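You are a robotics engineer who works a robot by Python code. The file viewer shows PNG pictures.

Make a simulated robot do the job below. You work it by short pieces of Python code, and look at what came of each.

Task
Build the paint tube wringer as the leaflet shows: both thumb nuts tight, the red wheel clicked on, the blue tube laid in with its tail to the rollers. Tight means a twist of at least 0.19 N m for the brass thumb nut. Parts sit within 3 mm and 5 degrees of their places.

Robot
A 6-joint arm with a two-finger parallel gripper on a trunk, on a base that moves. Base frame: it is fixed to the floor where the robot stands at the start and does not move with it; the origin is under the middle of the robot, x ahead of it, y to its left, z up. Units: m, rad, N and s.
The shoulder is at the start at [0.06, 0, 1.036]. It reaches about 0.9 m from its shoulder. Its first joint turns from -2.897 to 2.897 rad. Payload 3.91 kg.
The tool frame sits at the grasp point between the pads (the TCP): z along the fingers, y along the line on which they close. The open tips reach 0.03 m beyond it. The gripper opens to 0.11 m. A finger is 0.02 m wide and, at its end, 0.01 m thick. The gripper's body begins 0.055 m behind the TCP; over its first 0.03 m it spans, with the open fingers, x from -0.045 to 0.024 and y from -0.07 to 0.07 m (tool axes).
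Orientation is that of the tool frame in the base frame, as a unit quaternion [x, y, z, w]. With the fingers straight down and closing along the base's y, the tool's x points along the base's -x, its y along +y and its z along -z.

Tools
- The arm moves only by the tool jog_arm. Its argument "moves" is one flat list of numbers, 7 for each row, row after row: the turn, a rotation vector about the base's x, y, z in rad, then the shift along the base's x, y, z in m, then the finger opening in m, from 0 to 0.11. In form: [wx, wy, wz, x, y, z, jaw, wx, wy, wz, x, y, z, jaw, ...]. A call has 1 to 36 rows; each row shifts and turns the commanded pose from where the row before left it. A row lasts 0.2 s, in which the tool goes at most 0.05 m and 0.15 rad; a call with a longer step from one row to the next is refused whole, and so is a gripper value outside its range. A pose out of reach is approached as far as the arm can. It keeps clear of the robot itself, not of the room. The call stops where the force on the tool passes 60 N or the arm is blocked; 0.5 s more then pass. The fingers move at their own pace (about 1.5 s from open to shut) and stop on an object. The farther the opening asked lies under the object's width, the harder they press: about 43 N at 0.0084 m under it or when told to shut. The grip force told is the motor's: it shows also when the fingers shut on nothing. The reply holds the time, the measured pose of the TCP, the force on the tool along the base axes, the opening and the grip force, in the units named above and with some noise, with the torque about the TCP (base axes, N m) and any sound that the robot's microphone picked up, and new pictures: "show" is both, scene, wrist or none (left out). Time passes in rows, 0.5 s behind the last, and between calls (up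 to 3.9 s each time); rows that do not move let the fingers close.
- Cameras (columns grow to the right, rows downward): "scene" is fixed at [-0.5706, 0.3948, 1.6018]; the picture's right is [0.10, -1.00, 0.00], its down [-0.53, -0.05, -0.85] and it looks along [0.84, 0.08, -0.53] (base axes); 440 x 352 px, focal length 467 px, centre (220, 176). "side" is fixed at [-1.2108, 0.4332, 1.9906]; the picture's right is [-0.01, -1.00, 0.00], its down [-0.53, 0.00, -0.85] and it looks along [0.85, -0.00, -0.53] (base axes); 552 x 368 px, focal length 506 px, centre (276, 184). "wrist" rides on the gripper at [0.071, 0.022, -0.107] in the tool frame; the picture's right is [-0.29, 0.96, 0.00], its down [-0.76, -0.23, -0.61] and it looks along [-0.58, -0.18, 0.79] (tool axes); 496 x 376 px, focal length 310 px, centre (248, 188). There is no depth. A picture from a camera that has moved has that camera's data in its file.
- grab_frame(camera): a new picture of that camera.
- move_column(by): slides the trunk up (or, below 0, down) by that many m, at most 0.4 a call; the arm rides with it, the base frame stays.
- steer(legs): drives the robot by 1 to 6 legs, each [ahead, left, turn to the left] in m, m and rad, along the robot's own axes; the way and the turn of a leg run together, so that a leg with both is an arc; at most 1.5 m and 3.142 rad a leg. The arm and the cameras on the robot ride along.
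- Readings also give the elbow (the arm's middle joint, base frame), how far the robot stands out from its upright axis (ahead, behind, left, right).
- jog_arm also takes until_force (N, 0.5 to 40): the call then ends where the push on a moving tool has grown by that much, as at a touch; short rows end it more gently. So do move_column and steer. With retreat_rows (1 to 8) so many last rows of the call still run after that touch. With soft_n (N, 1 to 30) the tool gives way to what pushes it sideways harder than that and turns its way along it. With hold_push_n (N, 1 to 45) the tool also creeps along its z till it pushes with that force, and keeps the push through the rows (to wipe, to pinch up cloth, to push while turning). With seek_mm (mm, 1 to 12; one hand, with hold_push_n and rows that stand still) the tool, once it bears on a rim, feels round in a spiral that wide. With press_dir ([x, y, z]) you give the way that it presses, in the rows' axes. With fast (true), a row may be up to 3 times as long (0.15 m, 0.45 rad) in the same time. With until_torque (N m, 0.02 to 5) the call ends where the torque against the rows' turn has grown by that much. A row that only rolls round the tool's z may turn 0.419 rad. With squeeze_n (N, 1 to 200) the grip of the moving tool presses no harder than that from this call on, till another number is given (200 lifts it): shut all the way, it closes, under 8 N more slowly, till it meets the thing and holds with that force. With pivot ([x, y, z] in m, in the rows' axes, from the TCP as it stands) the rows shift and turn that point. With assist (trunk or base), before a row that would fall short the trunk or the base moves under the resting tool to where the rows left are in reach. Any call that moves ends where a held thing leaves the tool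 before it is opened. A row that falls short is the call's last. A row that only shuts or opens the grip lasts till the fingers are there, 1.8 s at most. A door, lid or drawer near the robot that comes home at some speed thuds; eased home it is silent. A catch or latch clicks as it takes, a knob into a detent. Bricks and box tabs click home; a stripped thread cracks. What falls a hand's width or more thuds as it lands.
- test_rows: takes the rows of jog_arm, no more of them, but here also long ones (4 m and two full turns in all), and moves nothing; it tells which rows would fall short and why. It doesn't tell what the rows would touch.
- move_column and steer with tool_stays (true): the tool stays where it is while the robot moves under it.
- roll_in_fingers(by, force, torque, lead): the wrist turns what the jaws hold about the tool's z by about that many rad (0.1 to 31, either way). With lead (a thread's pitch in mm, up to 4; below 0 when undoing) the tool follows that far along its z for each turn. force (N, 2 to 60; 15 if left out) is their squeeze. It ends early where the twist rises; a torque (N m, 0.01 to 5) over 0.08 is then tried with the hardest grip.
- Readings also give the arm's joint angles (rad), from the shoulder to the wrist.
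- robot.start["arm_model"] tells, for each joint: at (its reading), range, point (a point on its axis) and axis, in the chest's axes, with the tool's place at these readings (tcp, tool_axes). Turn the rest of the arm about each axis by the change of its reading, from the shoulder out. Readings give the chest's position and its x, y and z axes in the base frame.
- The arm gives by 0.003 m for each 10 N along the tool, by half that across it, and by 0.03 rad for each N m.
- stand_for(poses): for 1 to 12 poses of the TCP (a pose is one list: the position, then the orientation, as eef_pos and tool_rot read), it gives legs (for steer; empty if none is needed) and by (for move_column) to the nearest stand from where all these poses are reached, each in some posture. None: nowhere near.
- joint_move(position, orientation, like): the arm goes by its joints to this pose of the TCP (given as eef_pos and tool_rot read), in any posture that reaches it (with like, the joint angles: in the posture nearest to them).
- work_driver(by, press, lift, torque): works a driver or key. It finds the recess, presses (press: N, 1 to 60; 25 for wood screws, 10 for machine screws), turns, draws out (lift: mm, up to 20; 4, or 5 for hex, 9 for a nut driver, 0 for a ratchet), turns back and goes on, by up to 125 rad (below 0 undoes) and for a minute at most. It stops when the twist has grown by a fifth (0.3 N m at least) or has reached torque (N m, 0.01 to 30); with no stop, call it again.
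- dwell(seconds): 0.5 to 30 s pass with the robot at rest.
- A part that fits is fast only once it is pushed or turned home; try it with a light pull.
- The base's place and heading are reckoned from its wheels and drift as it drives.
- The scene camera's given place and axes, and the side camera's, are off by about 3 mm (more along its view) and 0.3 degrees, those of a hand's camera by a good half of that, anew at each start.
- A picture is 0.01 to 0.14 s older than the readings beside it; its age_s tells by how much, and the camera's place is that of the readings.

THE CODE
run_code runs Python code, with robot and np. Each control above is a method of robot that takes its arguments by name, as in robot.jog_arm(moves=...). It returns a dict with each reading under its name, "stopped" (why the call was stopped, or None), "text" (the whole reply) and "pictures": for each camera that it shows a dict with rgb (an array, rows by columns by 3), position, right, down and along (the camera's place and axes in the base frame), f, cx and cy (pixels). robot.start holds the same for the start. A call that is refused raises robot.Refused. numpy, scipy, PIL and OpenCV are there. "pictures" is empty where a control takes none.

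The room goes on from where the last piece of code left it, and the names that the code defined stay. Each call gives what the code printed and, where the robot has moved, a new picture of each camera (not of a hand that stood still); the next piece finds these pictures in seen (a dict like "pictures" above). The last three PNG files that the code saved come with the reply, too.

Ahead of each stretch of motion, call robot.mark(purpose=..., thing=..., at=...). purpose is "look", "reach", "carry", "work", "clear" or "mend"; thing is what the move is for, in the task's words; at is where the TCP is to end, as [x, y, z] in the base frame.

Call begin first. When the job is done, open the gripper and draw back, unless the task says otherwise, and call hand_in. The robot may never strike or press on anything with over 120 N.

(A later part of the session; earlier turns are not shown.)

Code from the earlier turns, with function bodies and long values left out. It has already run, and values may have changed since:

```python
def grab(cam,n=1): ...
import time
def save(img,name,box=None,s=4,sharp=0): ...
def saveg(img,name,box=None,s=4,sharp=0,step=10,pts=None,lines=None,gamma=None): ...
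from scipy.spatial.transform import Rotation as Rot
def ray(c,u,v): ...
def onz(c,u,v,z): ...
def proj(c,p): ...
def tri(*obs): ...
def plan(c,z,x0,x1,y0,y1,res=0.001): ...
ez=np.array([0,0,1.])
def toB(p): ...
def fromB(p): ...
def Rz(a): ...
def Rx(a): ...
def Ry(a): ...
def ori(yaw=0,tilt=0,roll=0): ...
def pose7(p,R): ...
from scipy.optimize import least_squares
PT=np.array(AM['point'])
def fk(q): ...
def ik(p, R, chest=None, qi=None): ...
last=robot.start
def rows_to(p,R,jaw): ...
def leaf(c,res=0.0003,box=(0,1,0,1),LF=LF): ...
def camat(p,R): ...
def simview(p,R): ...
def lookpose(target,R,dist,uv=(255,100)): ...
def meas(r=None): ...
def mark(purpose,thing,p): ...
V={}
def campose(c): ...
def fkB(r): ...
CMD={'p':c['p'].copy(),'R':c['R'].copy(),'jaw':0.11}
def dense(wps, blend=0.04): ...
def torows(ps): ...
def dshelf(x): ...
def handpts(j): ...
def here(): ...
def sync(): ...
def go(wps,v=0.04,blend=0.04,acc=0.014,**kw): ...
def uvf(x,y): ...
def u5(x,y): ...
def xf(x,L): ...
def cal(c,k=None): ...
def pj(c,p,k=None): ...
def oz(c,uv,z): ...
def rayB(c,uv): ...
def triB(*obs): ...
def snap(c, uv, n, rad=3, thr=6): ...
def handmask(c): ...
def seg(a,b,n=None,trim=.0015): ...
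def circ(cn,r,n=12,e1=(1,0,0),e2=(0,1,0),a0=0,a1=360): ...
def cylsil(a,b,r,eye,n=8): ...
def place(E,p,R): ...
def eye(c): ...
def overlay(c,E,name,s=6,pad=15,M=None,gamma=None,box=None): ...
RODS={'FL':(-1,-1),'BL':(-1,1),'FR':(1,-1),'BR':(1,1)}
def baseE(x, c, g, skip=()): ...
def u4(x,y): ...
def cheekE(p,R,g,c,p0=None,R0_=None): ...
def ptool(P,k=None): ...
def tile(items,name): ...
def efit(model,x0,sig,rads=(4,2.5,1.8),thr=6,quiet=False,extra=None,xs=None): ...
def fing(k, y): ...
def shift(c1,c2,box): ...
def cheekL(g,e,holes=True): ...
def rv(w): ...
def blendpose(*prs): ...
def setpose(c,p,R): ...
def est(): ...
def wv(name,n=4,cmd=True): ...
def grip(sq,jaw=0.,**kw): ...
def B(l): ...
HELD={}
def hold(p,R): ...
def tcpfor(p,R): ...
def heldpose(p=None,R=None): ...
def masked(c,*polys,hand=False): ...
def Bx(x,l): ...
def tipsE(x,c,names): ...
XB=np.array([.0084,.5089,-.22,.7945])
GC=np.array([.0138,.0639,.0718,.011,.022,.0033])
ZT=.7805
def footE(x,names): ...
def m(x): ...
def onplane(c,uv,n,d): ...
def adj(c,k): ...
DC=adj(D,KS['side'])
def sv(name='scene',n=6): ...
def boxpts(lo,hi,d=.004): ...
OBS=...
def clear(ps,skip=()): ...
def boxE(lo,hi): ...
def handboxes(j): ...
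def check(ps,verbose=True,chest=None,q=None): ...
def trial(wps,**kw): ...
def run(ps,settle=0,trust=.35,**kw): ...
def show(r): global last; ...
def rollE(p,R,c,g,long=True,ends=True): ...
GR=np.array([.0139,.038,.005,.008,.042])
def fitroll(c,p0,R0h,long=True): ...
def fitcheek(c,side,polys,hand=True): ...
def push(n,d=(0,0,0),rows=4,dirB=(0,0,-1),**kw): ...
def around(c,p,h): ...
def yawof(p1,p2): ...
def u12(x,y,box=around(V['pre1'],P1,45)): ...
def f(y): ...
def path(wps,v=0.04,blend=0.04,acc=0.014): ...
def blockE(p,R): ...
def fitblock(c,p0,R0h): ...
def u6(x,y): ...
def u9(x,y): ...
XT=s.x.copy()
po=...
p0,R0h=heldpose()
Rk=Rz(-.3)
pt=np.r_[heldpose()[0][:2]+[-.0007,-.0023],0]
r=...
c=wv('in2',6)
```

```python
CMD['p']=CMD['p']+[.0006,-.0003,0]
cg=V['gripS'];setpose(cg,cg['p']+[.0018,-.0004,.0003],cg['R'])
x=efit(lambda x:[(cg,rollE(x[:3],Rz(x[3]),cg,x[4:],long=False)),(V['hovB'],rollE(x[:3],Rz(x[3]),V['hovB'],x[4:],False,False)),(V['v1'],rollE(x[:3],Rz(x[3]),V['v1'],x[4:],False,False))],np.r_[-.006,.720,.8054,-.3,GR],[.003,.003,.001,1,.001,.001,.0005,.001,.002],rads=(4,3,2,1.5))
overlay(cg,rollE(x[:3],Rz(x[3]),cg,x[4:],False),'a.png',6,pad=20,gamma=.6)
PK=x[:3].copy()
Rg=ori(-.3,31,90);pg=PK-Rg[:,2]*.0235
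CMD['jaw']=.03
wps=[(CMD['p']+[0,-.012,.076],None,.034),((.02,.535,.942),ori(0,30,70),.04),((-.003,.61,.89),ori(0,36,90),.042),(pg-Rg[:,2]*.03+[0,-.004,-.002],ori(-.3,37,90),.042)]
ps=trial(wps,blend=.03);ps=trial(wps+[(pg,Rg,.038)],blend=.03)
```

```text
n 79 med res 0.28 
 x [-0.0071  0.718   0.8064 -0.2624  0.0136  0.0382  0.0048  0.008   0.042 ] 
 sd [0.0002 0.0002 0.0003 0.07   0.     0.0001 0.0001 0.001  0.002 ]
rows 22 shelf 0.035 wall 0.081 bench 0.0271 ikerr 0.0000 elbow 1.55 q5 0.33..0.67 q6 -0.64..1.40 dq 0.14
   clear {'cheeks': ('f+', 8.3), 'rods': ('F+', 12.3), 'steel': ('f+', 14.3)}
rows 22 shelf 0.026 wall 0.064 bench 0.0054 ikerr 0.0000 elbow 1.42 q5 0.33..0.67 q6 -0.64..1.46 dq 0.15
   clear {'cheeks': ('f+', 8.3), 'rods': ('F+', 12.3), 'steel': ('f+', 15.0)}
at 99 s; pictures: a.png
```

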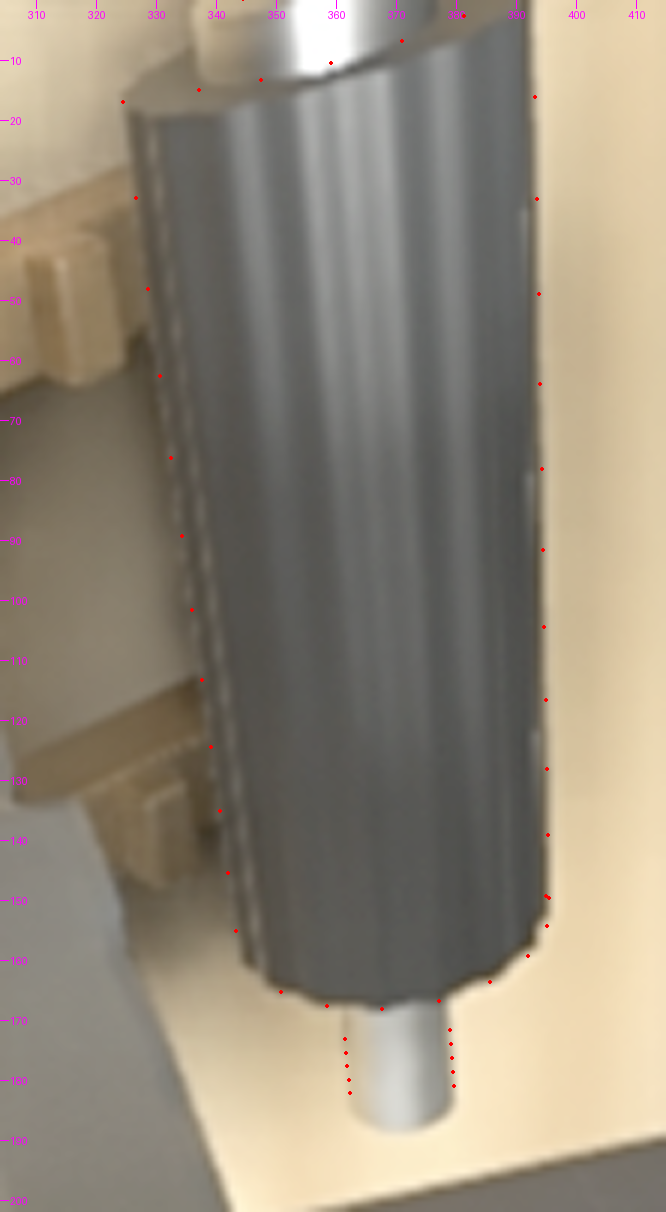

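```python
mark('clear','second brass block',wps[0][0])
run([(CMD['p'],CMD['R'],.03)])
c=wv('rel2',4);overlay(c,blockE(B([.05,0,.031]),np.eye(3)),'c.png',12,pad=15,gamma=.7)
mark('reach','black roller',pg)
go(wps,settle=3,blend=.03,trust=.15)
c=wv('preK',6,cmd=False);cc=masked(c)
x=efit(lambda x:[(cc,rollE(x[:3],Rz(x[3]),cc,GR,long=False))],np.r_[PK,-.3],[.002,.002,.0007,.5],rads=(4,3,2,1.5))
overlay(c,rollE(x[:3],Rz(x[3]),c,GR,False),'a.png',6,pad=20,gamma=.6)
```

```text
t 99.5 p [0.0582 0.4927 0.8643] F [-0.1  0.2 -0.7] T [ 0.03 -0.   -0.01] open 0.0304 grip 0.0 stop None {'mean force': [0.27, -0.02, 0.36]}
   est [0.0585 0.4926 0.8644] err mm [ 0.2 -0.4  0.1] rot deg [-0.04 -0.15 -0.27]
rows 22 shelf 0.035 wall 0.081 bench 0.0271 ikerr 0.0000 elbow 1.55 q5 0.33..0.67 q6 -0.64..1.40 dq 0.14
   clear {'cheeks': ('f+', 8.3), 'rods': ('F+', 12.3), 'steel': ('f+', 14.3)}
t 105.0 p [-0.0063  0.6864  0.8507] F [-1.3 -0.  -0.3] T [-0.01  0.    0.03] open 0.0403 grip 0.1 stop None {'mean force': [0.04, 0.15, 0.27]}
   est [-0.0064  0.6863  0.8505] err mm [ 0.8 -0.2  0.2] rot deg [-0.29  0.07 -0.1 ]
n 62 med res 0.15 
 x [-0.0051  0.719   0.805  -0.3861] 
 sd [0.0001 0.0001 0.0002 0.045 ]
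at 105 s; pictures: scene, wrist, side, c.png, a.png
```

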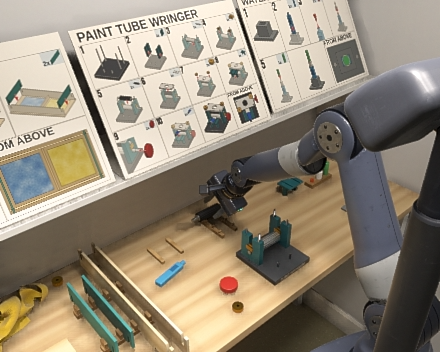

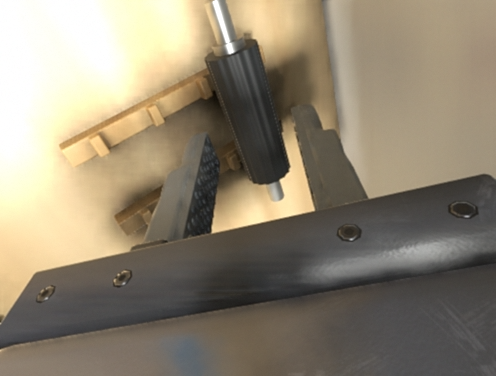

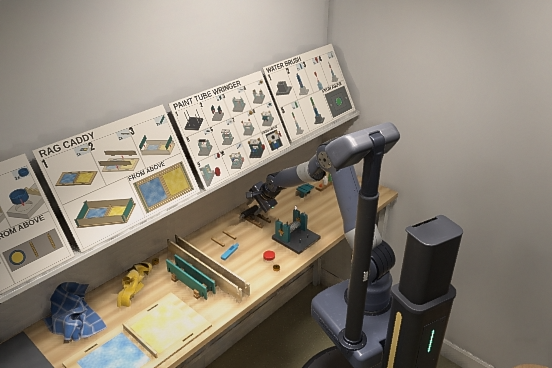

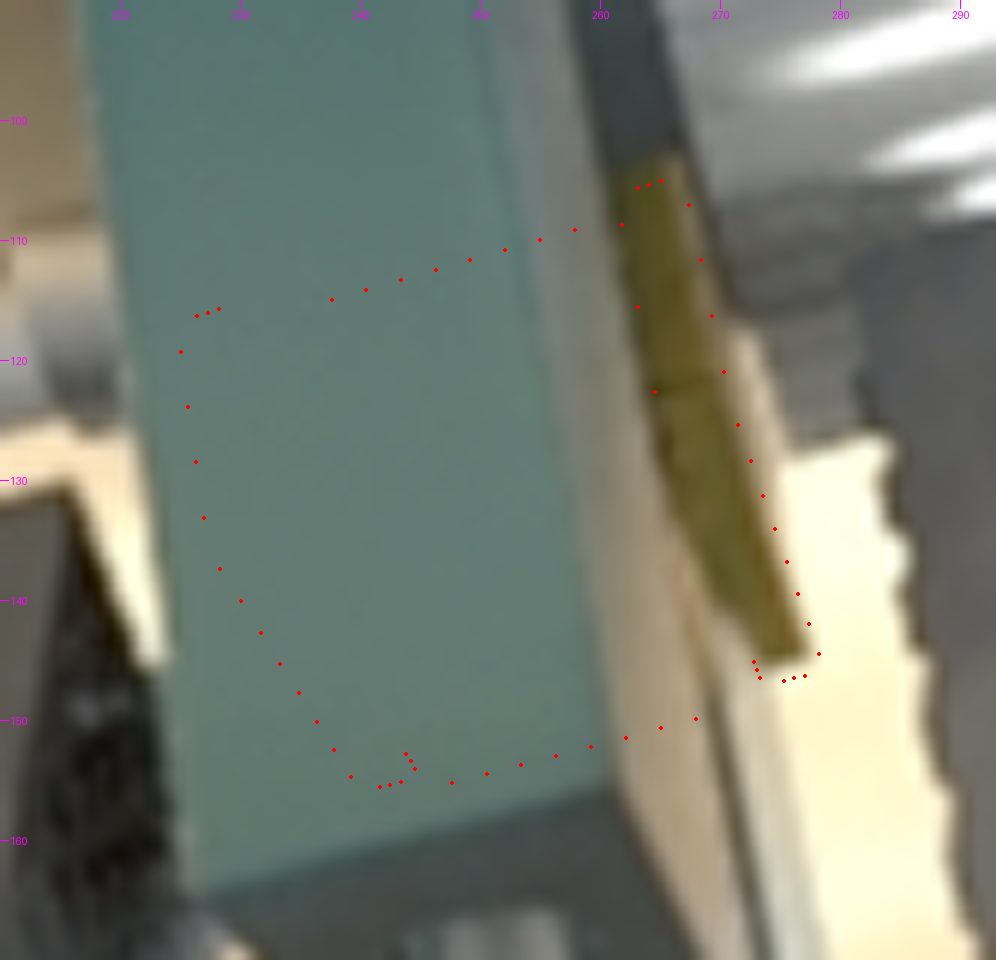

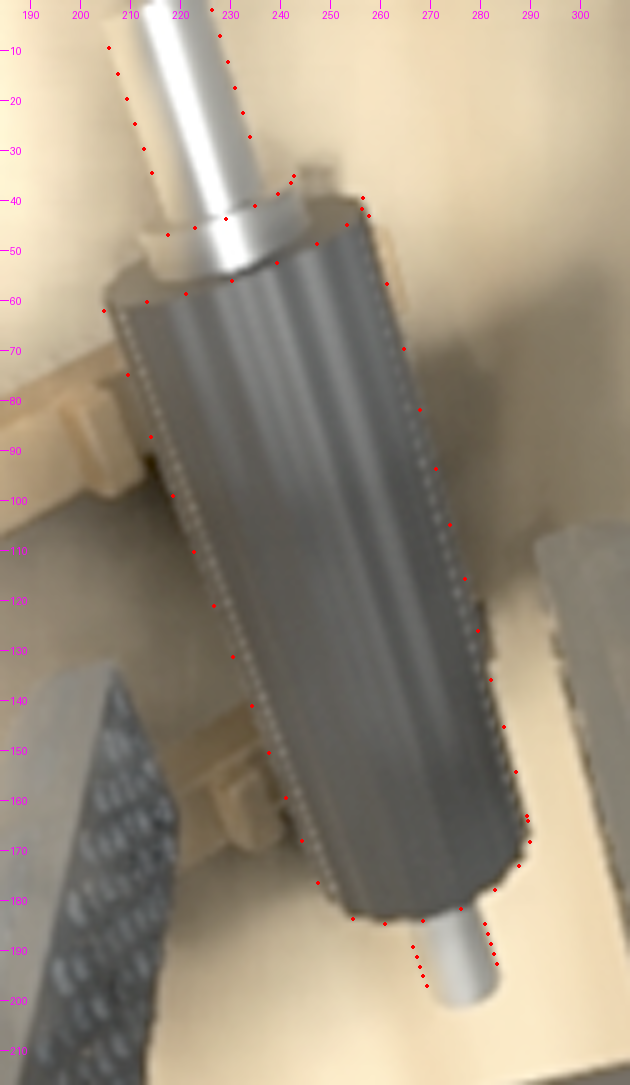

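```python
PK=x[:3].copy();Rg=ori(-.35,30,90);pg=PK-Rg[:,2]*.0228
go([(pg,Rg,.037)],v=.02,acc=.008)
grip(40)
hold(PK,Rz(-.35));HELD['p'][1]=0
Rr=Rz(-.3)@Rx(-16)
tg=tcpfor(B([-.0004,0,.086]),Rr)
wps=[tcpfor(PK+[0,-.008,.024],Rz(-.3)@Rx(4)),tcpfor(B([-.009,.135,.058]),Rz(-.3)@Rx(7)),tcpfor(B([-.004,.07,.112]),Rz(-.3)@Rx(4)),tcpfor(B([0,.002,.125]),Rz(-.3)@Rx(-10)),tg]
ps=trial(wps,blend=.025,v=.024,acc=.008)
print(np.array([heldpose(p,R)[0]-B([0,0,0]) for p,R,j in ps]).T)
mark('carry','black roller',tcpfor(B([0,0,.0545]),Rr)[0])
go(wps,blend=.025,v=.024,acc=.008,settle=4,trust=.15)
c=wv('hovK',6);p0,R0h=heldpose()
xr,E1=fitroll(c,p0,R0h,long=False)
xc,E2=fitcheek(c,-1,[[(195,10),(220,0),(235,50),(262,52),(295,220),(250,225),(192,80),(207,56)]])
print('roller-cheek',(xr[:3]-xc[:3])*1000)
overlay(c,np.vstack([E1,E2]),'a.png',8,box=(120,0,295,120))
overlay(c,np.vstack([E1,cheekE(B([.05,0,0]),Rz(XB[2]),GC,c)]),'b.png',12,box=(210,170,310,240),gamma=.6)
```

```text
rows 5 shelf 0.024 wall 0.063 bench 0.0040 ikerr 0.0000 elbow 1.40 q5 0.36..0.49 q6 1.41..1.46 dq 0.05
   clear {}
t 106.8 p [-0.0044  0.7072  0.8249] F [0.8 0.  0.4] T [0.   0.03 0.02] open 0.0374 grip 0.0 stop None {}
   est [-0.005   0.7073  0.8244] err mm [ 0.2 -0.3 -0.3] rot deg [ 0.24 -0.09 -0.08]
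t 107.6 p [-0.0056  0.7079  0.8269] F [-0.9 -1.2  1.4] T [ 0.    0.01 -0.01] open 0.0268 grip 43.4 stop None {'mean force': [-0.06, 0.11, 0.59]}
   est [-0.0057  0.7076  0.8261] err mm [-0.6  0.   1.4] rot deg [ 0.3  -0.01 -0.08]
rows 16 shelf 0.023 wall 0.070 bench 0.0136 ikerr 0.0000 elbow 1.42 q5 0.32..0.87 q6 1.32..1.45 dq 0.11
   clear {'cheeks': ('body', 15.8), 'rods': ('body', 10.2)}
[[-0.0135 -0.0133 -0.012  -0.0104 -0.0087 -0.0074 -0.006  -0.0047 -0.0035 -0.0024 -0.0012 -0.0003 -0.0002 -0.0003 -0.0004 -0.0004]
 [ 0.2076  0.2009  0.1818  0.16    0.1386  0.1197  0.1017  0.0837  0.0651  0.0451  0.0249  0.0064  0.0012  0.0005  0.0001  0.    ]
 [ 0.0179  0.0311  0.0416  0.0492  0.0575  0.0707  0.0857  0.1006  0.1123  0.1166  0.1205  0.122   0.1083  0.0955  0.0885  0.086 ]]
rows 16 shelf 0.023 wall 0.070 bench 0.0136 ikerr 0.0000 elbow 1.42 q5 0.32..0.87 q6 1.32..1.45 dq 0.11
   clear {'cheeks': ('body', 15.8), 'rods': ('body', 10.2)}
t 111.7 p [0.0078 0.5023 0.9023] F [-1.1 -0.5 -0.4] T [-0.01  0.01  0.01] open 0.0268 grip 42.6 stop None {'mean force': [-0.22, 0.18, -0.93]}
   est [0.0078 0.5025 0.9025] err mm [-0.1 -0.8 -0.1] rot deg [ 0.32  0.01 -0.13]
n 45 med res 0.28 
 x [0.0073 0.5095 0.8796 2.4807 0.856  0.0419 0.0606] 
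 sd [0.0003 0.0001 0.0006 0.9785 0.1029 0.0001 0.0002]
n 57 med res 0.32 
 x [-0.0409  0.5088  0.7929 -0.3796] 
 sd [0.     0.     0.0003 0.0935]
roller-cheek [48.2663  0.6326 86.7102]
at 112 s; pictures: scene, wrist, side, a.png, b.png
```

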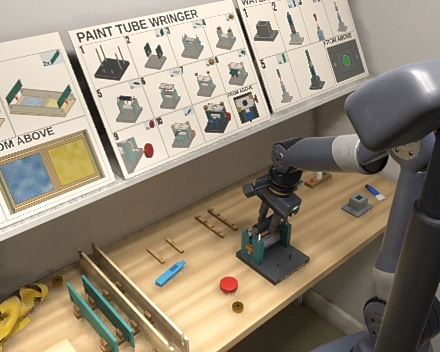

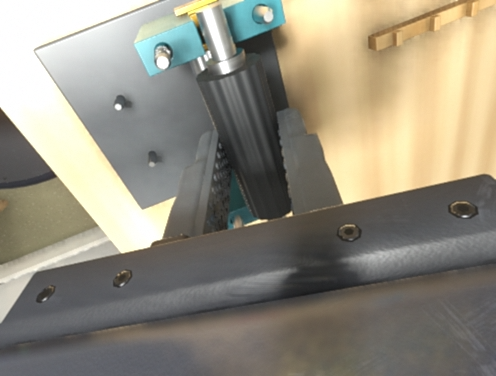

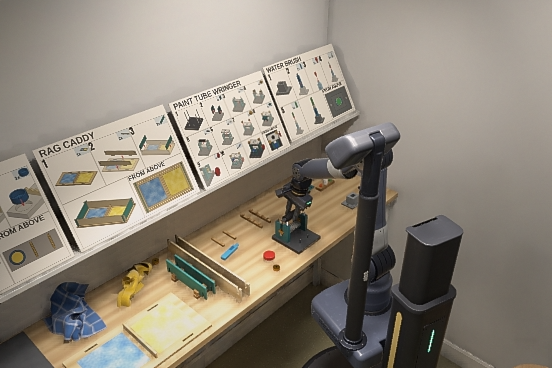

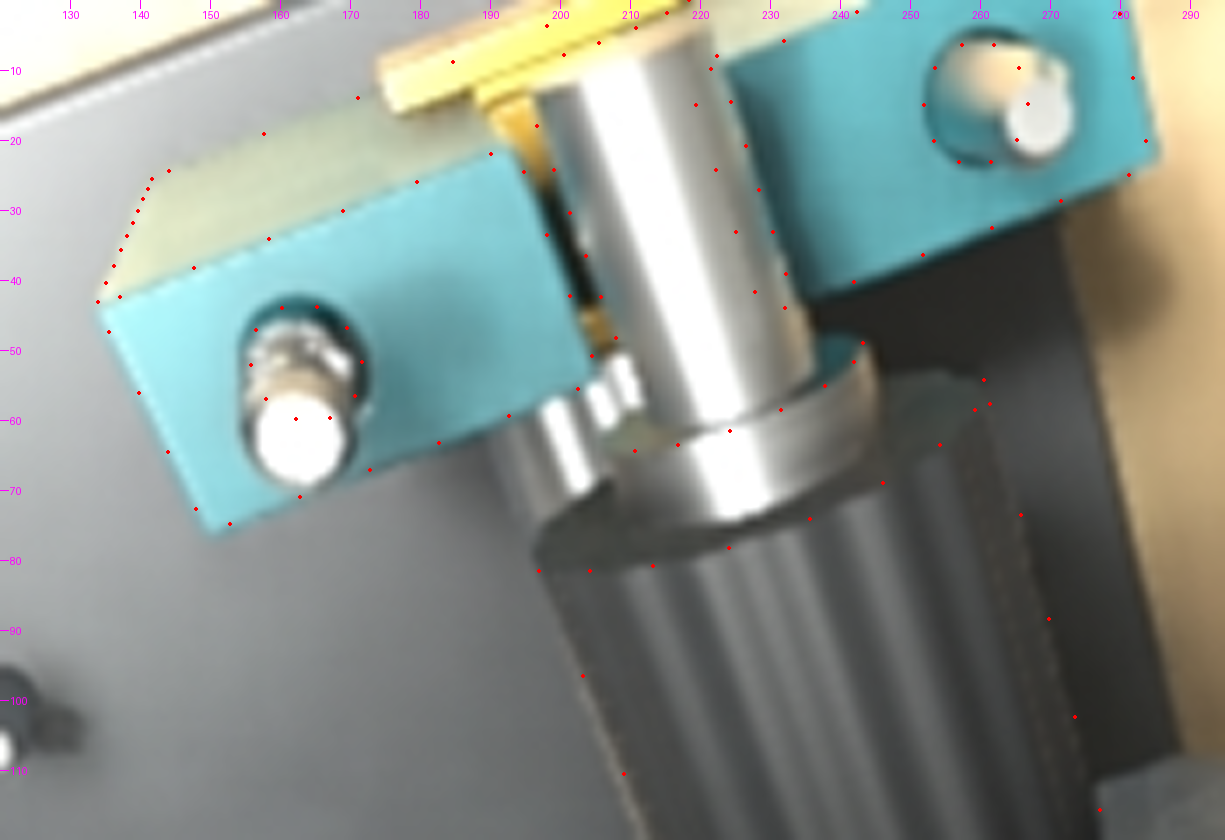

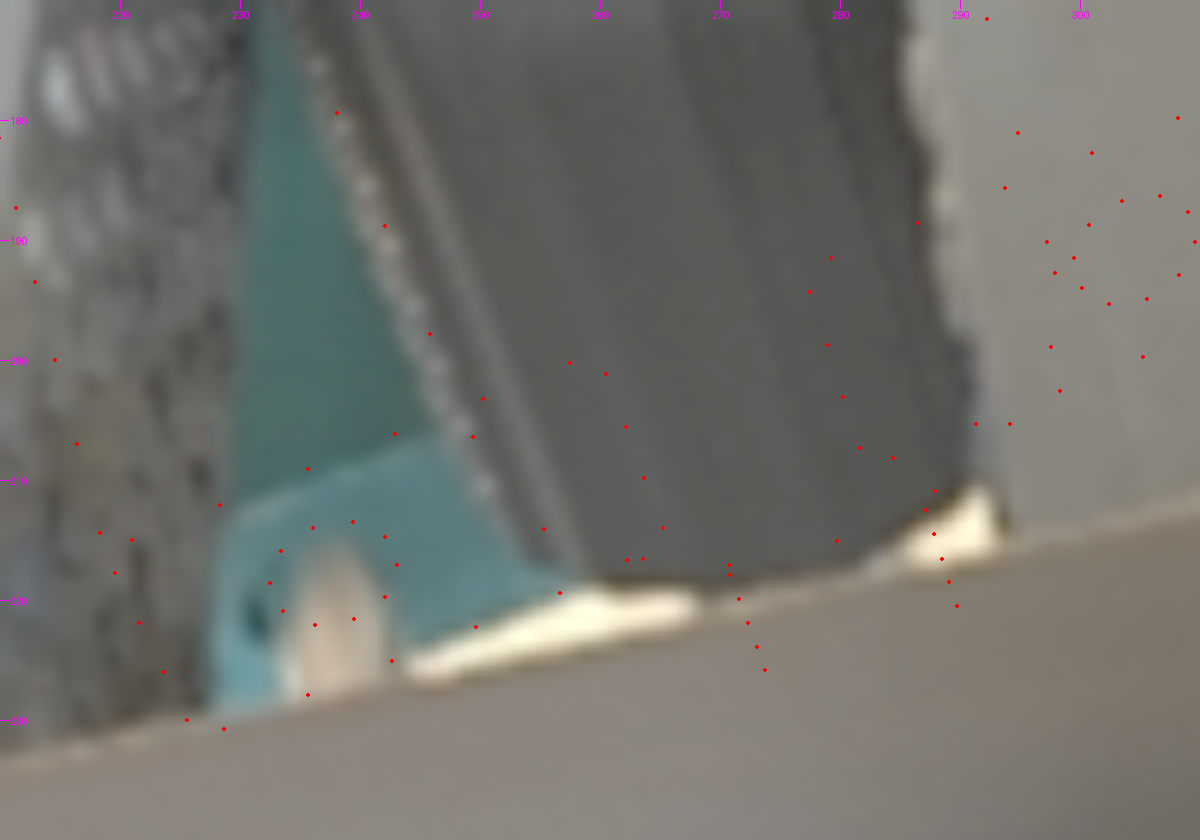

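```python
cc=masked(c,[(215,130),(232,170),(250,230),(160,260)],[(277,110),(320,100),(345,220),(290,220)])
def m(x): return [(cc,np.vstack([rollE(x,R0h,cc,np.r_[GR[:4],.0421],False),place(circ((-.06,0,0),.005,5,(0,1,0),(0,0,1),50,140),x,R0h)]))]
xr=efit(m,p0,[.003,.0004,.0007],rads=(3,2,1.5));d=(xr-xc[:3])*1000;print(d)
hold(xr,R0h)
pt=np.array([xc[0]+.0493,xc[1]-.0002,0]);print(pt)
r=go([tcpfor(pt+[0,0,.8775],Rr),tcpfor(pt+[0,0,.846],Rr)],v=.0025,acc=.0015,blend=.003,until_force=7)
print(heldpose()[0])
```

```text
n 43 med res 0.35 
 x [0.008  0.5089 0.881 ] 
 sd [0.0001 0.0001 0.0004]
[48.9249  0.0312 88.0778]
[0.0084 0.5086 0.    ]
rows 15 shelf 0.081 wall 0.252 bench 0.0524 ikerr 0.0000 elbow 1.81 q5 0.76..0.86 q6 1.40..1.41 dq 0.01
   clear {'steel': ('f-', 5.2)}
t 115.5 p [0.0099 0.5025 0.872 ] F [-0.1 -0.8  1.1] T [ 0.01  0.02 -0.01] open 0.0268 grip 43.1 stop stopped in row 15: the force on the tool changed by as much as was asked; the commanded pose now lies on the row's line, as far along as the tool got {}
   est [0.0093 0.5025 0.8719] off line mm [ 1.  -0.6  0. ]
[0.0084 0.5086 0.8502]
at 116 s; pictures: scene, wrist, side
```

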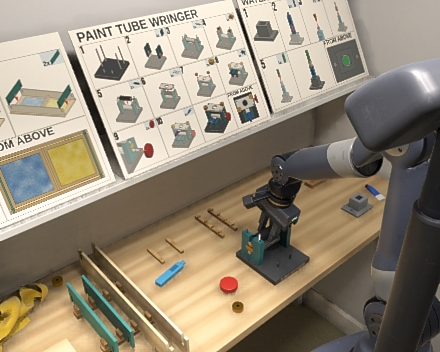

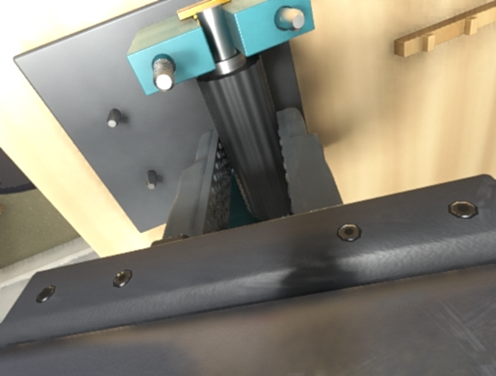

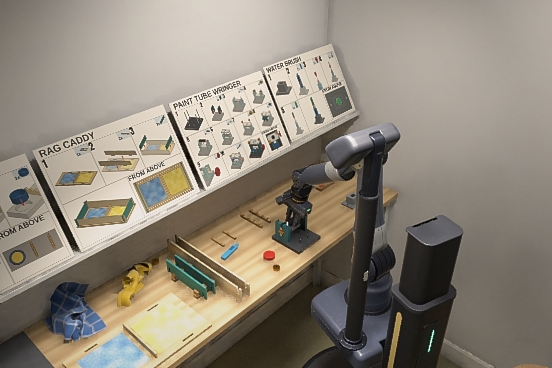

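```python
c=wv('seatK',4)
def plateE(p,R,g=(.058,.03,.016,.0034),outer=(1,1,1,1),holes=(0,1,2,3),big=True):
    hl,hw,r_,hr=g[:4]
    E=[e for e,k in zip([seg((-hl,-hw,0),(hl,-hw,0),16,.003),seg((-hl,hw,0),(hl,hw,0),16,.003),seg((-hl,-hw,0),(-hl,hw,0),10,.003),seg((hl,-hw,0),(hl,hw,0),10,.003)],outer) if k]
    if big:E.append(circ((0,0,0),r_,24))
    E+=[circ((i*.05,j*.022,0),hr,12) for n,(i,j) in enumerate(RODS.values()) if n in holes]
    return place(np.vstack(E),p,R)
po[2]=('preB',(1,-1),u6(72,969))
s=least_squares(lambda y:np.concatenate([pj(V[v],xf(y,[i*.05,j*.022,y[3]]))-uv for v,(i,j),uv in po]),[.38,.735,0,.787]);print('plate',s.x,s.fun.round(1));XP=s.x.copy()
pP=np.array([XP[0],XP[1],XP[3]])
overlay(V['pre2'],plateE(pP,Rz(XP[2])),'a.png',8,gamma=.9)
print('wall',[oz(V['preK'],uv,ZT) for uv in((327,10),(340,110))],[oz(V['preB'],u6(*uv),ZT) for uv in((700,885),(1200,630))])
OBS['black']=B(np.vstack([circ((a,0,.055),.014,16,(0,1,0),(0,0,1))[:,:3] for a in np.linspace(-.038,.038,20)]))
OBS['brush']=np.vstack([boxpts((.34,.62,.78),(.44,.652,.805),.006),boxpts((.38,.627,.80),(.40,.647,.853)),boxpts((.415,.627,.80),(.432,.644,.842))])
for t in(30,35,40,45):
    for roll in(0,180):
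        R=ori(XP[2]-90,t,roll);tip=np.array([XP[0]+.01*np.cos(np.radians(t)),XP[1],ZT+.0005+.01*np.sin(np.radians(t))]);p=tip-.03*R[:,2]
        qi=np.array([.2,1.2,0,.4,-.7,1.3,1.5 if roll==0 else -1.5]);print(t,roll,end=' ');check([(p,R,.075)],q=qi)
        print('      ',ik(p,R,qi=qi)[0].round(2),ik(p-tip+B([0,0,.08]),R,qi=qi)[0].round(2))
S3=sv();saveg(S3['rgb'],'b.png',(225,170,315,260),12,gamma=.6)
```

```text
plate [ 0.3826  0.7317 -3.336   0.7885] [ 0.2  0.8  0.3  0.8  0.3  1.  -0.  -1.3  0.2 -1.   0.  -1.  -0.4 -0.6]
wall [array([-0.0309,  0.8142,  0.7805]), array([0.0438, 0.8137, 0.7805])] [array([0.3509, 0.807 , 0.7805]), array([0.2605, 0.8076, 0.7805])]
30 0 rows 1 shelf 0.060 wall 0.003 bench 0.0005 ikerr 0.0000 elbow -0.03 q5 1.48..1.48 q6 1.16..1.16 dq 0.43
   clear {'tray': ('body', 28.6), 'brush': ('F-', 26.2)}
       [ 0.13  1.48  0.   -0.03 -0.48  1.48  1.16] [-0.51  0.42  0.    1.63 -0.54  1.26  2.01]
30 180 rows 1 shelf 0.059 wall 0.002 bench 0.0005 ikerr 0.0000 elbow -0.04 q5 1.48..1.48 q6 -1.99..-1.99 dq 0.49
   clear {'tray': ('body', 15.2), 'brush': ('F+', 26.2)}
       [ 0.13  1.48 -0.   -0.04 -0.48  1.48 -1.99] [-0.5   0.42  0.    1.63 -0.54  1.26 -1.13]
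35 0 rows 1 shelf 0.070 wall 0.003 bench 0.0005 ikerr 0.0000 elbow 0.16 q5 1.36..1.36 q6 1.25..1.25 dq 0.25
   clear {'tray': ('body', 21.5), 'brush': ('F-', 26.2)}
       [ 0.11  1.4   0.    0.16 -0.57  1.36  1.25] [-0.55  0.45 -0.    1.63 -0.61  1.3   2.08]
35 180 rows 1 shelf 0.070 wall 0.002 bench 0.0005 ikerr 0.0000 elbow 0.16 q5 1.36..1.36 q6 -1.90..-1.90 dq 0.40
   clear {'tray': ('body', 8.5), 'brush': ('F+', 26.2)}
       [ 0.11  1.41  0.    0.16 -0.57  1.36 -1.9 ] [-0.55  0.45 -0.    1.63 -0.61  1.3  -1.06]
40 0 rows 1 shelf 0.071 wall 0.002 bench 0.0005 ikerr 0.0000 elbow 0.27 q5 1.29..1.29 q6 1.33..1.33 dq 0.17
   clear {'tray': ('body', 14.4), 'brush': ('F-', 26.3)}
       [ 0.09  1.37 -0.    0.27 -0.68  1.29  1.33] [-0.58  0.48  0.    1.63 -0.68  1.34  2.15]
40 180 rows 1 shelf 0.071 wall 0.001 bench 0.0005 ikerr 0.0000 elbow 0.26 q5 1.29..1.29 q6 -1.81..-1.81 dq 0.31
   clear {'tray': ('body', 2.8), 'brush': ('F+', 26.3)}
       [ 0.09  1.37 -0.    0.26 -0.68  1.29 -1.81] [-0.58  0.48 -0.    1.63 -0.68  1.34 -1.  ]
45 0 rows 1 shelf 0.073 wall 0.002 bench 0.0005 ikerr 0.0000 elbow 0.34 q5 1.24..1.24 q6 1.41..1.41 dq 0.15
   clear {'tray': ('body', 7.8), 'brush': ('F-', 26.3)}
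       [ 0.06  1.35  0.    0.34 -0.78  1.24  1.41] [-0.62  0.52  0.    1.63 -0.74  1.39  2.21]
45 180 rows 1 shelf 0.073 wall 0.001 bench 0.0005 ikerr 0.0000 elbow 0.34 q5 1.25..1.25 q6 -1.73..-1.73 dq 0.23
   clear {'tray': ('body', 0.0), 'brush': ('F+', 26.3)}
       [ 0.06  1.35 -0.    0.34 -0.78  1.25 -1.73] [-0.62  0.52 -0.    1.63 -0.74  1.39 -0.94]
at 116 s; pictures: a.png, b.png
```

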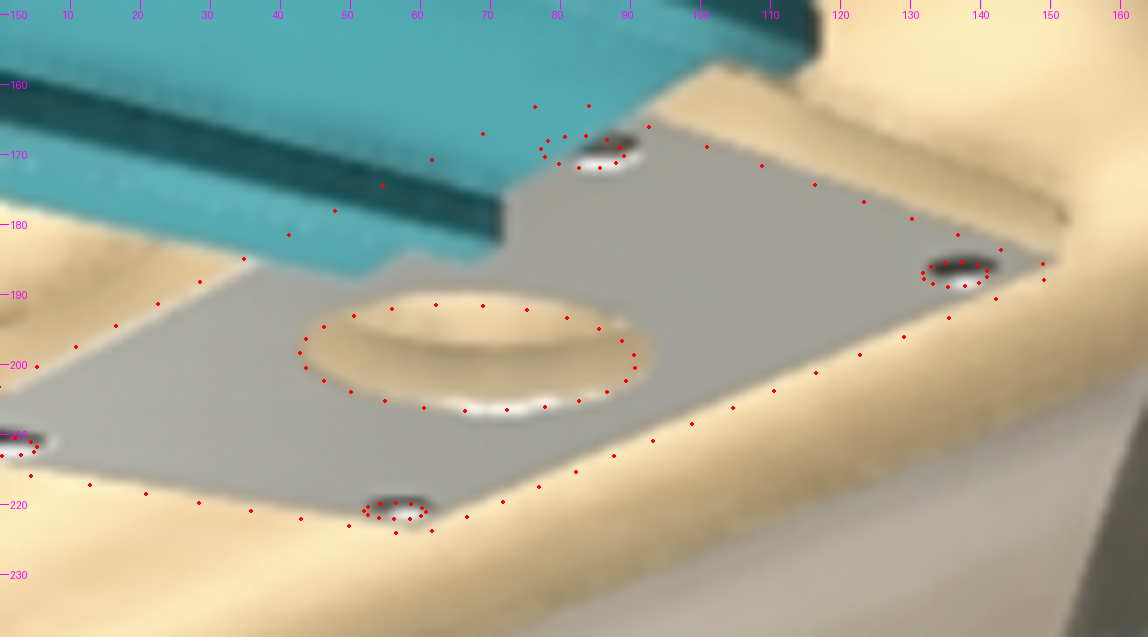

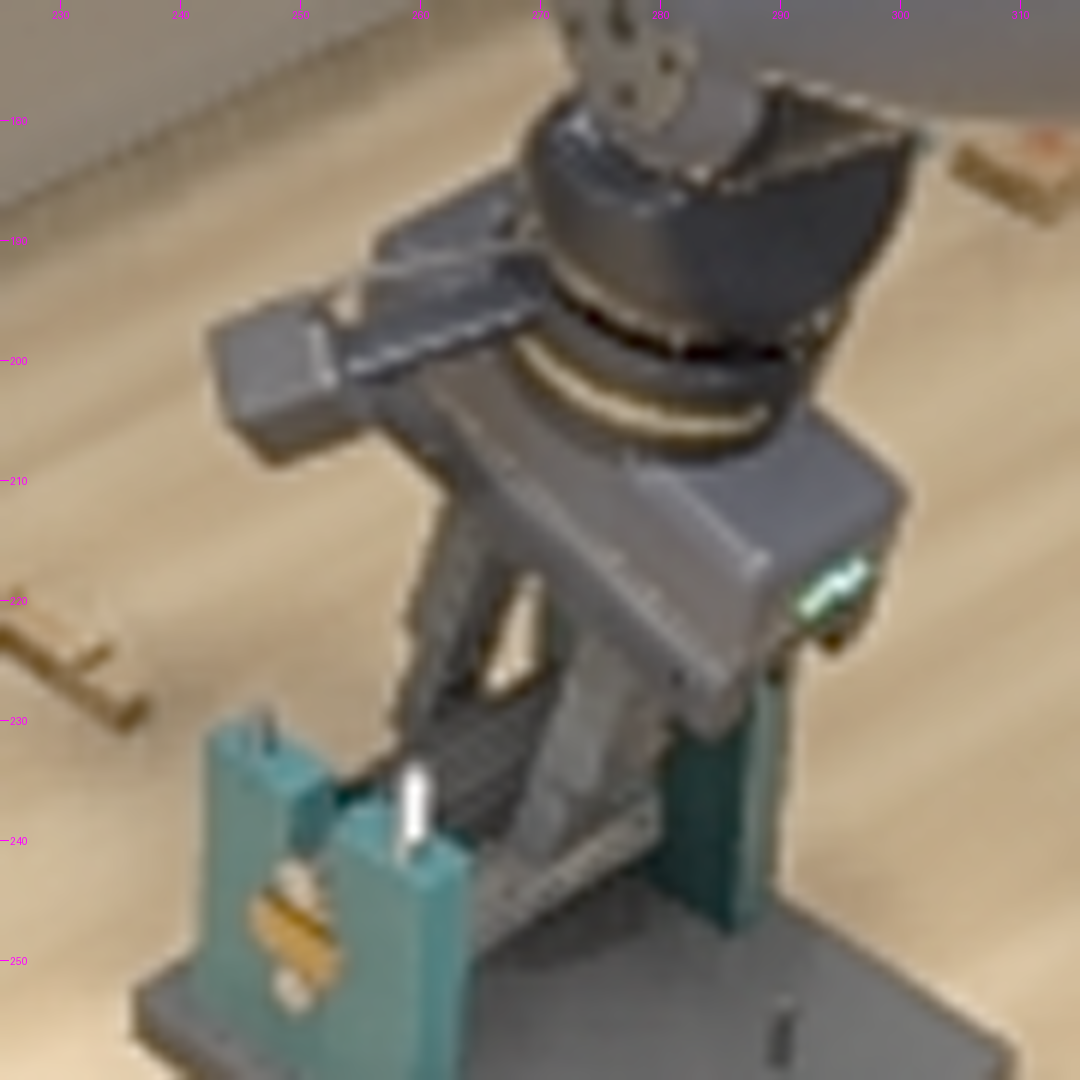

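```python
print('stool',oz(DC,(535,368),.45),oz(DC,(535,368),.6))
def leg(da,db):
    CR=np.array(last['chest axes']).T;v=CR.T@fromB([da,db,0]);return [[float(v[0]),float(v[1]),0.]]
mark('clear','black roller',CMD['p']+[0,-.015,.075])
run([(CMD['p'],CMD['R'],.04)])
go([(CMD['p']+[0,-.015,.075],None,.06)])
mark('reach','top plate',(.38,.732,.812))
r=show(robot.steer(legs=leg(.16,.025)));print(r['robot x, y, heading'],toB(r['chest position']))
CMD['p'],CMD['R']=est()
c=wv('step1',6)
overlay(c,np.vstack([cheekE(B([.05,0,0]),Rz(XB[2]),GC,c),plateE(pP,Rz(XP[2])),place(boxE((-.0334,-.0244,0),(.0334,.0244,1e-5)),[XT[0],XT[1],XT[5]],Rz(XT[2]))]),'a.png',3,box=(0,0,496,300))
```

```text
stool [ 0.341 -0.384  0.45 ] [ 0.1926 -0.3965  0.6   ]
t 116.1 p [0.0103 0.5023 0.8715] F [-0.4  0.   0.3] T [ 0.03 -0.02  0.01] open 0.0402 grip 0.0 stop None {'mean force': [0.03, -0.07, 0.04]}
   est [0.0096 0.5021 0.8714] err mm [ 1.3 -0.9 -0.5] rot deg [ 0.15 -0.15 -0.07]
rows 6 shelf 0.061 wall 0.255 bench 0.0670 ikerr 0.0000 elbow 1.77 q5 0.81..1.01 q6 1.41..1.41 dq 0.08
   clear {'steel': ('f-', 23.0), 'black': ('f-', 8.1)}
t 118.3 p [0.0088 0.4883 0.9456] F [-0.5  0.4 -0.5] T [ 0.01  0.02 -0.01] open 0.0606 grip 0.1 stop None {}
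   est [0.0082 0.4881 0.9457] err mm [-0.1  0.  -1.2] rot deg [ 0.08 -0.21 -0.14]
t 120.0 p [0.1711 0.5117 0.9457] F [ 0.  -0.8 -0.1] T [-0.01  0.04  0.02] open 0.0606 grip 0.0 stop None {}
[0.1344, -0.0108, 0.483] [0.1034 0.0829 0.9155]
at 120 s; pictures: scene, wrist, side, a.png
```

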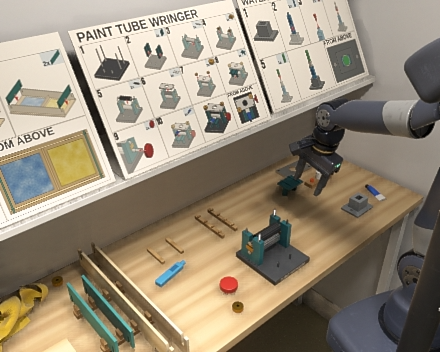

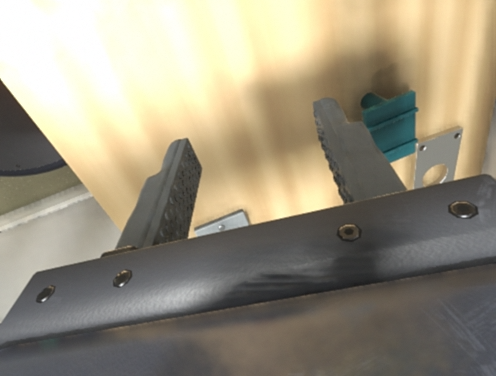

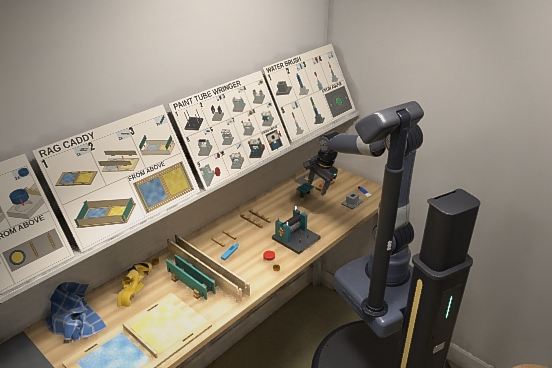

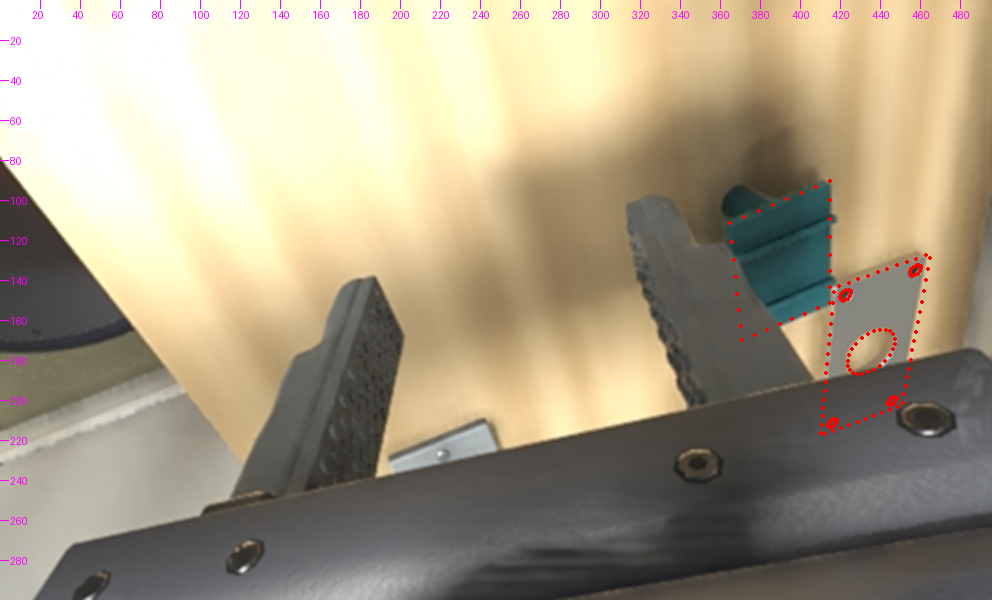

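```python
def o2(tb,ta,yaw=0): return Rz(yaw)@Rx(tb)@Ry(-ta)@ori(0,0,90)
def heldclear(ps,lo,hi,skip=()):
    out={}
    for a,b in zip([ps[0]]+ps[:-1],ps):
        for p,R in(((a[0]+b[0])/2,Rot.from_matrix([a[1],b[1]]).mean().as_matrix()),b[:2]):
            hp,hR=heldpose(p,R)
            for n,Pn in OBS.items():
                if n in skip: continue
                q=(Pn-hp)@hR;out[n]=min(out.get(n,9),np.linalg.norm(np.maximum(np.maximum(np.array(lo)-q,q-np.array(hi)),0),axis=1).min())
            cs_=boxpts(lo,hi,1)@hR.T+hp;out['bench']=min(out.get('bench',9),cs_[:,2].min()-ZT);out['wall']=min(out.get('wall',9),.809-cs_[:,1].max())
    print('   held clear',{n:round(float(d)*1000,1) for n,d in out.items() if d<.04})
def handpts(j):
    pts=[[x,y,z] for x in(-.045,.026) for y in(-.062,0,.062) for z in(-.055,-.08,-.105)]
    pts+=[[x,s*(j/2+t),z] for x in(-.01,.01) for s in(-1,1) for t,z in((0,.03),(.01,.03),(.017,.005),(.017,-.055))]
    pts+=[[x,y,z] for x in(.056,.096) for y in(.005,.04) for z in(-.095,-.14)]
    return np.array(pts)
Rg=o2(0,6,XP[2]);tip=np.array([XP[0],XP[1],ZT+.002]);pg=tip-.03*Rg[:,2]
wps=[((.19,.615,.885),o2(30,15),.07),((.27,.715,.862),o2(16,24,-2),.076),((.34,.728,.852),o2(6,18,-3),.076),(pg+[-.008,0,.022],o2(2,10,XP[2]),.076)]
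ps=trial(wps,v=.03,blend=.04);ps=trial(wps+[(pg,Rg,.074)],v=.03,blend=.04)
print(robot.test_rows(moves=sum(torows(ps),[]))['text'])
```

```text
rows 16 shelf -0.031 wall 0.016 bench 0.0209 ikerr 0.0000 elbow 0.70 q5 0.56..1.31 q6 1.32..1.95 dq 0.16
   clear {'tray': ('f-', 0.0), 'brush': ('F-', 29.1)}
rows 17 shelf -0.031 wall 0.014 bench 0.0010 ikerr 0.0000 elbow 0.63 q5 0.56..1.37 q6 1.27..1.95 dq 0.16
   clear {'tray': ('f-', 0.0), 'brush': ('F-', 25.6)}
every row is in reach
at 120 s; pictures: scene, wrist, side
```

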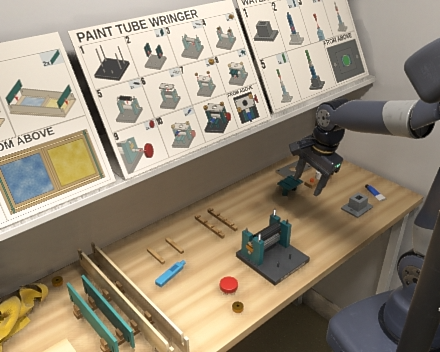

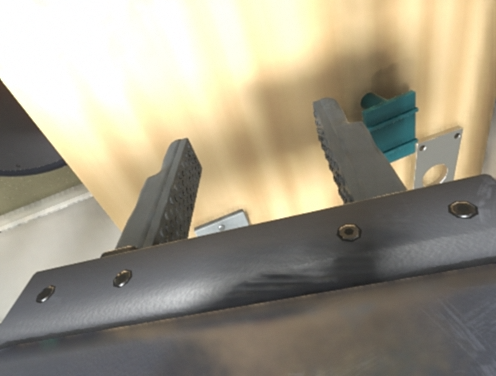

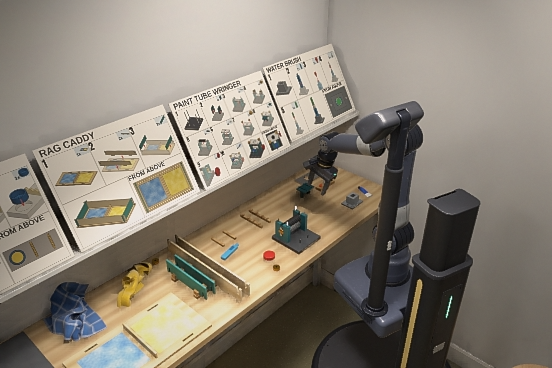

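```python
from scipy.optimize import minimize
L1=np.linalg.norm(PT[3]-PT[1]);L2=np.linalg.norm(PT[5]-PT[3])
fa=PT[5]-PT[4];ew=PT[5]-PT[3];OFFA=np.arccos(fa@ew/np.linalg.norm(fa)/L2)
def shoulder(d=(0,0,0)):
    return toB(np.array(last['chest position'])+np.array(last['chest axes']).T@PT[1])+d
def armline(p,R,sh):
    w=p-.205*R[:,2];d=w-sh;r_=np.hypot(*d[:2]);u=np.r_[d[:2]/r_,0];Dd=np.linalg.norm(d)
    be=np.arccos(np.clip((L2**2+Dd**2-L1**2)/(2*L2*Dd),-1,1));an=np.arctan2(d[2],r_)-be+OFFA
    f_=u*np.cos(an)+ez*np.sin(an)
    return np.vstack([w-f_*np.linspace(0,.26,27)[:,None],w+R[:,2]*np.linspace(0,.1,5)[:,None]]),Dd
def marg(p,R,j,sh,obs,held=None):
    arm,Dd=armline(p,R,sh);h=p+handpts(j)@R.T
    q=(obs-p)@R;q=q[np.abs(q).max(1)<.2]
    do=min([np.linalg.norm(np.maximum(np.maximum(np.array(lo)-q,q-np.array(hi)),0),axis=1).min() for lo,hi in handboxes(j).values()]) if len(q) else .1
    wl=.809-h[:,1].max();bn=h[:,2].min()-ZT
    if held is not None:
        hp=p+R@held[0];hR=R@held[1];q=(obs-hp)@hR;do=min(do,np.linalg.norm(np.maximum(np.maximum(held[2]-q,q-held[3]),0),axis=1).min())
        cs_=held[4]@hR.T+hp;wl=min(wl,.809-cs_[:,1].max());bn=min(bn,cs_[:,2].min()-ZT)
    return np.array([dshelf(arm).min()-.041,wl,do,bn,.69-Dd])
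obs=np.vstack(list(OBS.values()))
for dz in(0,-.05,-.1,-.14):
    for ta in(0,6,12,20):
        R=o2(0,ta,XP[2]);p=tip-.03*R[:,2];print(dz,ta,marg(p,R,.075,shoulder([0,0,dz]),obs).round(3),marg(p+[0,0,.02],R,.075,shoulder([0,0,dz]),obs).round(3))
```

```text
0 0 [0.009 0.014 0.025 0.002 0.035] [-0.004  0.014  0.03   0.022  0.032]
0 6 [0.004 0.013 0.025 0.001 0.043] [-0.008  0.013  0.03   0.021  0.04 ]
0 12 [ 0.003  0.012  0.025 -0.     0.051] [-0.009  0.012  0.03   0.02   0.048]
0 20 [ 0.004  0.011  0.026 -0.001  0.06 ] [-0.008  0.011  0.03   0.019  0.057]
-0.05 0 [0.028 0.014 0.025 0.002 0.025] [0.011 0.014 0.03  0.022 0.021]
-0.05 6 [0.023 0.013 0.025 0.001 0.034] [0.011 0.013 0.03  0.021 0.029]
-0.05 12 [ 0.022  0.012  0.025 -0.     0.042] [0.009 0.012 0.03  0.02  0.037]
-0.05 20 [ 0.023  0.011  0.026 -0.001  0.051] [0.011 0.011 0.03  0.019 0.047]
-0.1 0 [0.032 0.014 0.025 0.002 0.012] [0.011 0.014 0.03  0.022 0.006]
-0.1 6 [0.033 0.013 0.025 0.001 0.02 ] [0.013 0.013 0.03  0.021 0.014]
-0.1 12 [ 0.037  0.012  0.025 -0.     0.028] [0.017 0.012 0.03  0.02  0.022]
-0.1 20 [ 0.043  0.011  0.026 -0.001  0.039] [0.026 0.011 0.03  0.019 0.033]
-0.14 0 [ 0.032  0.014  0.025  0.002 -0.001] [ 0.011  0.014  0.03   0.022 -0.008]
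-0.14 6 [0.033 0.013 0.025 0.001 0.007] [0.013 0.013 0.03  0.021 0.   ]
-0.14 12 [ 0.037  0.012  0.025 -0.     0.015] [0.017 0.012 0.03  0.02  0.008]
-0.14 20 [ 0.046  0.011  0.026 -0.001  0.026] [0.026 0.011 0.03  0.019 0.019]
at 120 s; pictures: none, as the robot has not moved
```

```python
def optpath(start,end,mid,j,sh,want,held=None,ofun=o2,n=5,iters=60):
    # points: a,b,z,tb,ta,yaw
    sc=np.array([.01]*3+[4]*3);mid=np.array(mid,float);K=np.vstack([start,mid,end])
    lo=K[:,:3].min(0)-.16;hi=K[:,:3].max(0)+.16;ob=obs[((obs>lo)&(obs<hi)).all(1)][::2]
    def ev(y):
        K=np.vstack([start,mid+y.reshape(-1,6)*sc,end]);Q=np.vstack([a+(b-a)*np.linspace(0,1,n,endpoint=False)[:,None] for a,b in zip(K[:-1],K[1:])])[1:]
        M=np.array([marg(q[:3],ofun(*q[3:]),j,sh,ob,held) for q in Q]);return K,M
    def f(y):
        K,M=ev(y);return np.r_[np.maximum(np.array(want)-M,0).ravel()*300,(np.diff(K,axis=0)/sc).ravel()*.12]
    s=least_squares(f,np.zeros(mid.size),diff_step=None,max_nfev=iters,x_scale=1.);K,M=ev(s.x);print(K,'\n min',M.min(0));return K
sh=shoulder([0,0,-.1]);TA=16
Rg=o2(0,TA,XP[2]);tip=xf(XP,[.002,0,ZT+.0035]);pg=tip-.03*Rg[:,2]
t0=time.time()
pre=np.r_[pg+[-.008,0,.02],1,20,XP[2]]
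Kin=optpath(np.r_[CMD['p']+[0,0,-.1],14,0,0],pre,[(.19,.61,.862,30,15,0),(.25,.70,.865,20,30,-2),(.33,.728,.855,8,30,-3)],.074,sh,[.024,.013,.016,.01,.02],iters=25);print(time.time()-t0)
```

```text
[[ 0.1713  0.5115  0.8453 14.      0.      0.    ]
 [ 0.2028  0.5845  0.8555 15.413  26.1758 -0.8706]
 [ 0.2516  0.6539  0.8679  9.1956 47.9284 -2.041 ]
 [ 0.3172  0.7096  0.8563 -1.5334 45.7445 -4.6358]
 [ 0.3683  0.732   0.8328  1.     20.     -3.336 ]] 
 min [0.0238 0.016  0.0159 0.0252 0.0451]
3.546257972717285
at 120 s; pictures: none, as the robot has not moved
```

```python
print(clear([(CMD['p']+[0,0,-.02*k],CMD['R'],.06) for k in range(6)]))
mark('reach','top plate',pg)
r=show(robot.move_column(by=-.1));CMD['p']=(CMD['p']+[0,0,-.1]+est()[0])/2
def K2w(K,j,ofun=o2): return [(k[:3],ofun(*k[3:]),j) for k in K[1:]]
wps=K2w(Kin,.074);ps=trial(wps,v=.025,blend=.02,acc=.01)
print(robot.test_rows(moves=sum(torows(ps),[]))['text'])
```

```text
clear {}
0.05700360635164476
t 121.8 p [0.1707 0.5121 0.8469] F [0.5 1.  0.2] T [ 0.01 -0.    0.01] open 0.0606 grip 0.1 stop None {}
rows 24 shelf 0.022 wall 0.014 bench 0.0199 ikerr 0.0000 elbow 0.60 q5 0.99..1.49 q6 1.36..1.98 dq 0.12
   clear {'tray': ('f-', 8.8), 'brush': ('f-', 21.9)}
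every row is in reach
at 122 s; pictures: scene, wrist, side
```

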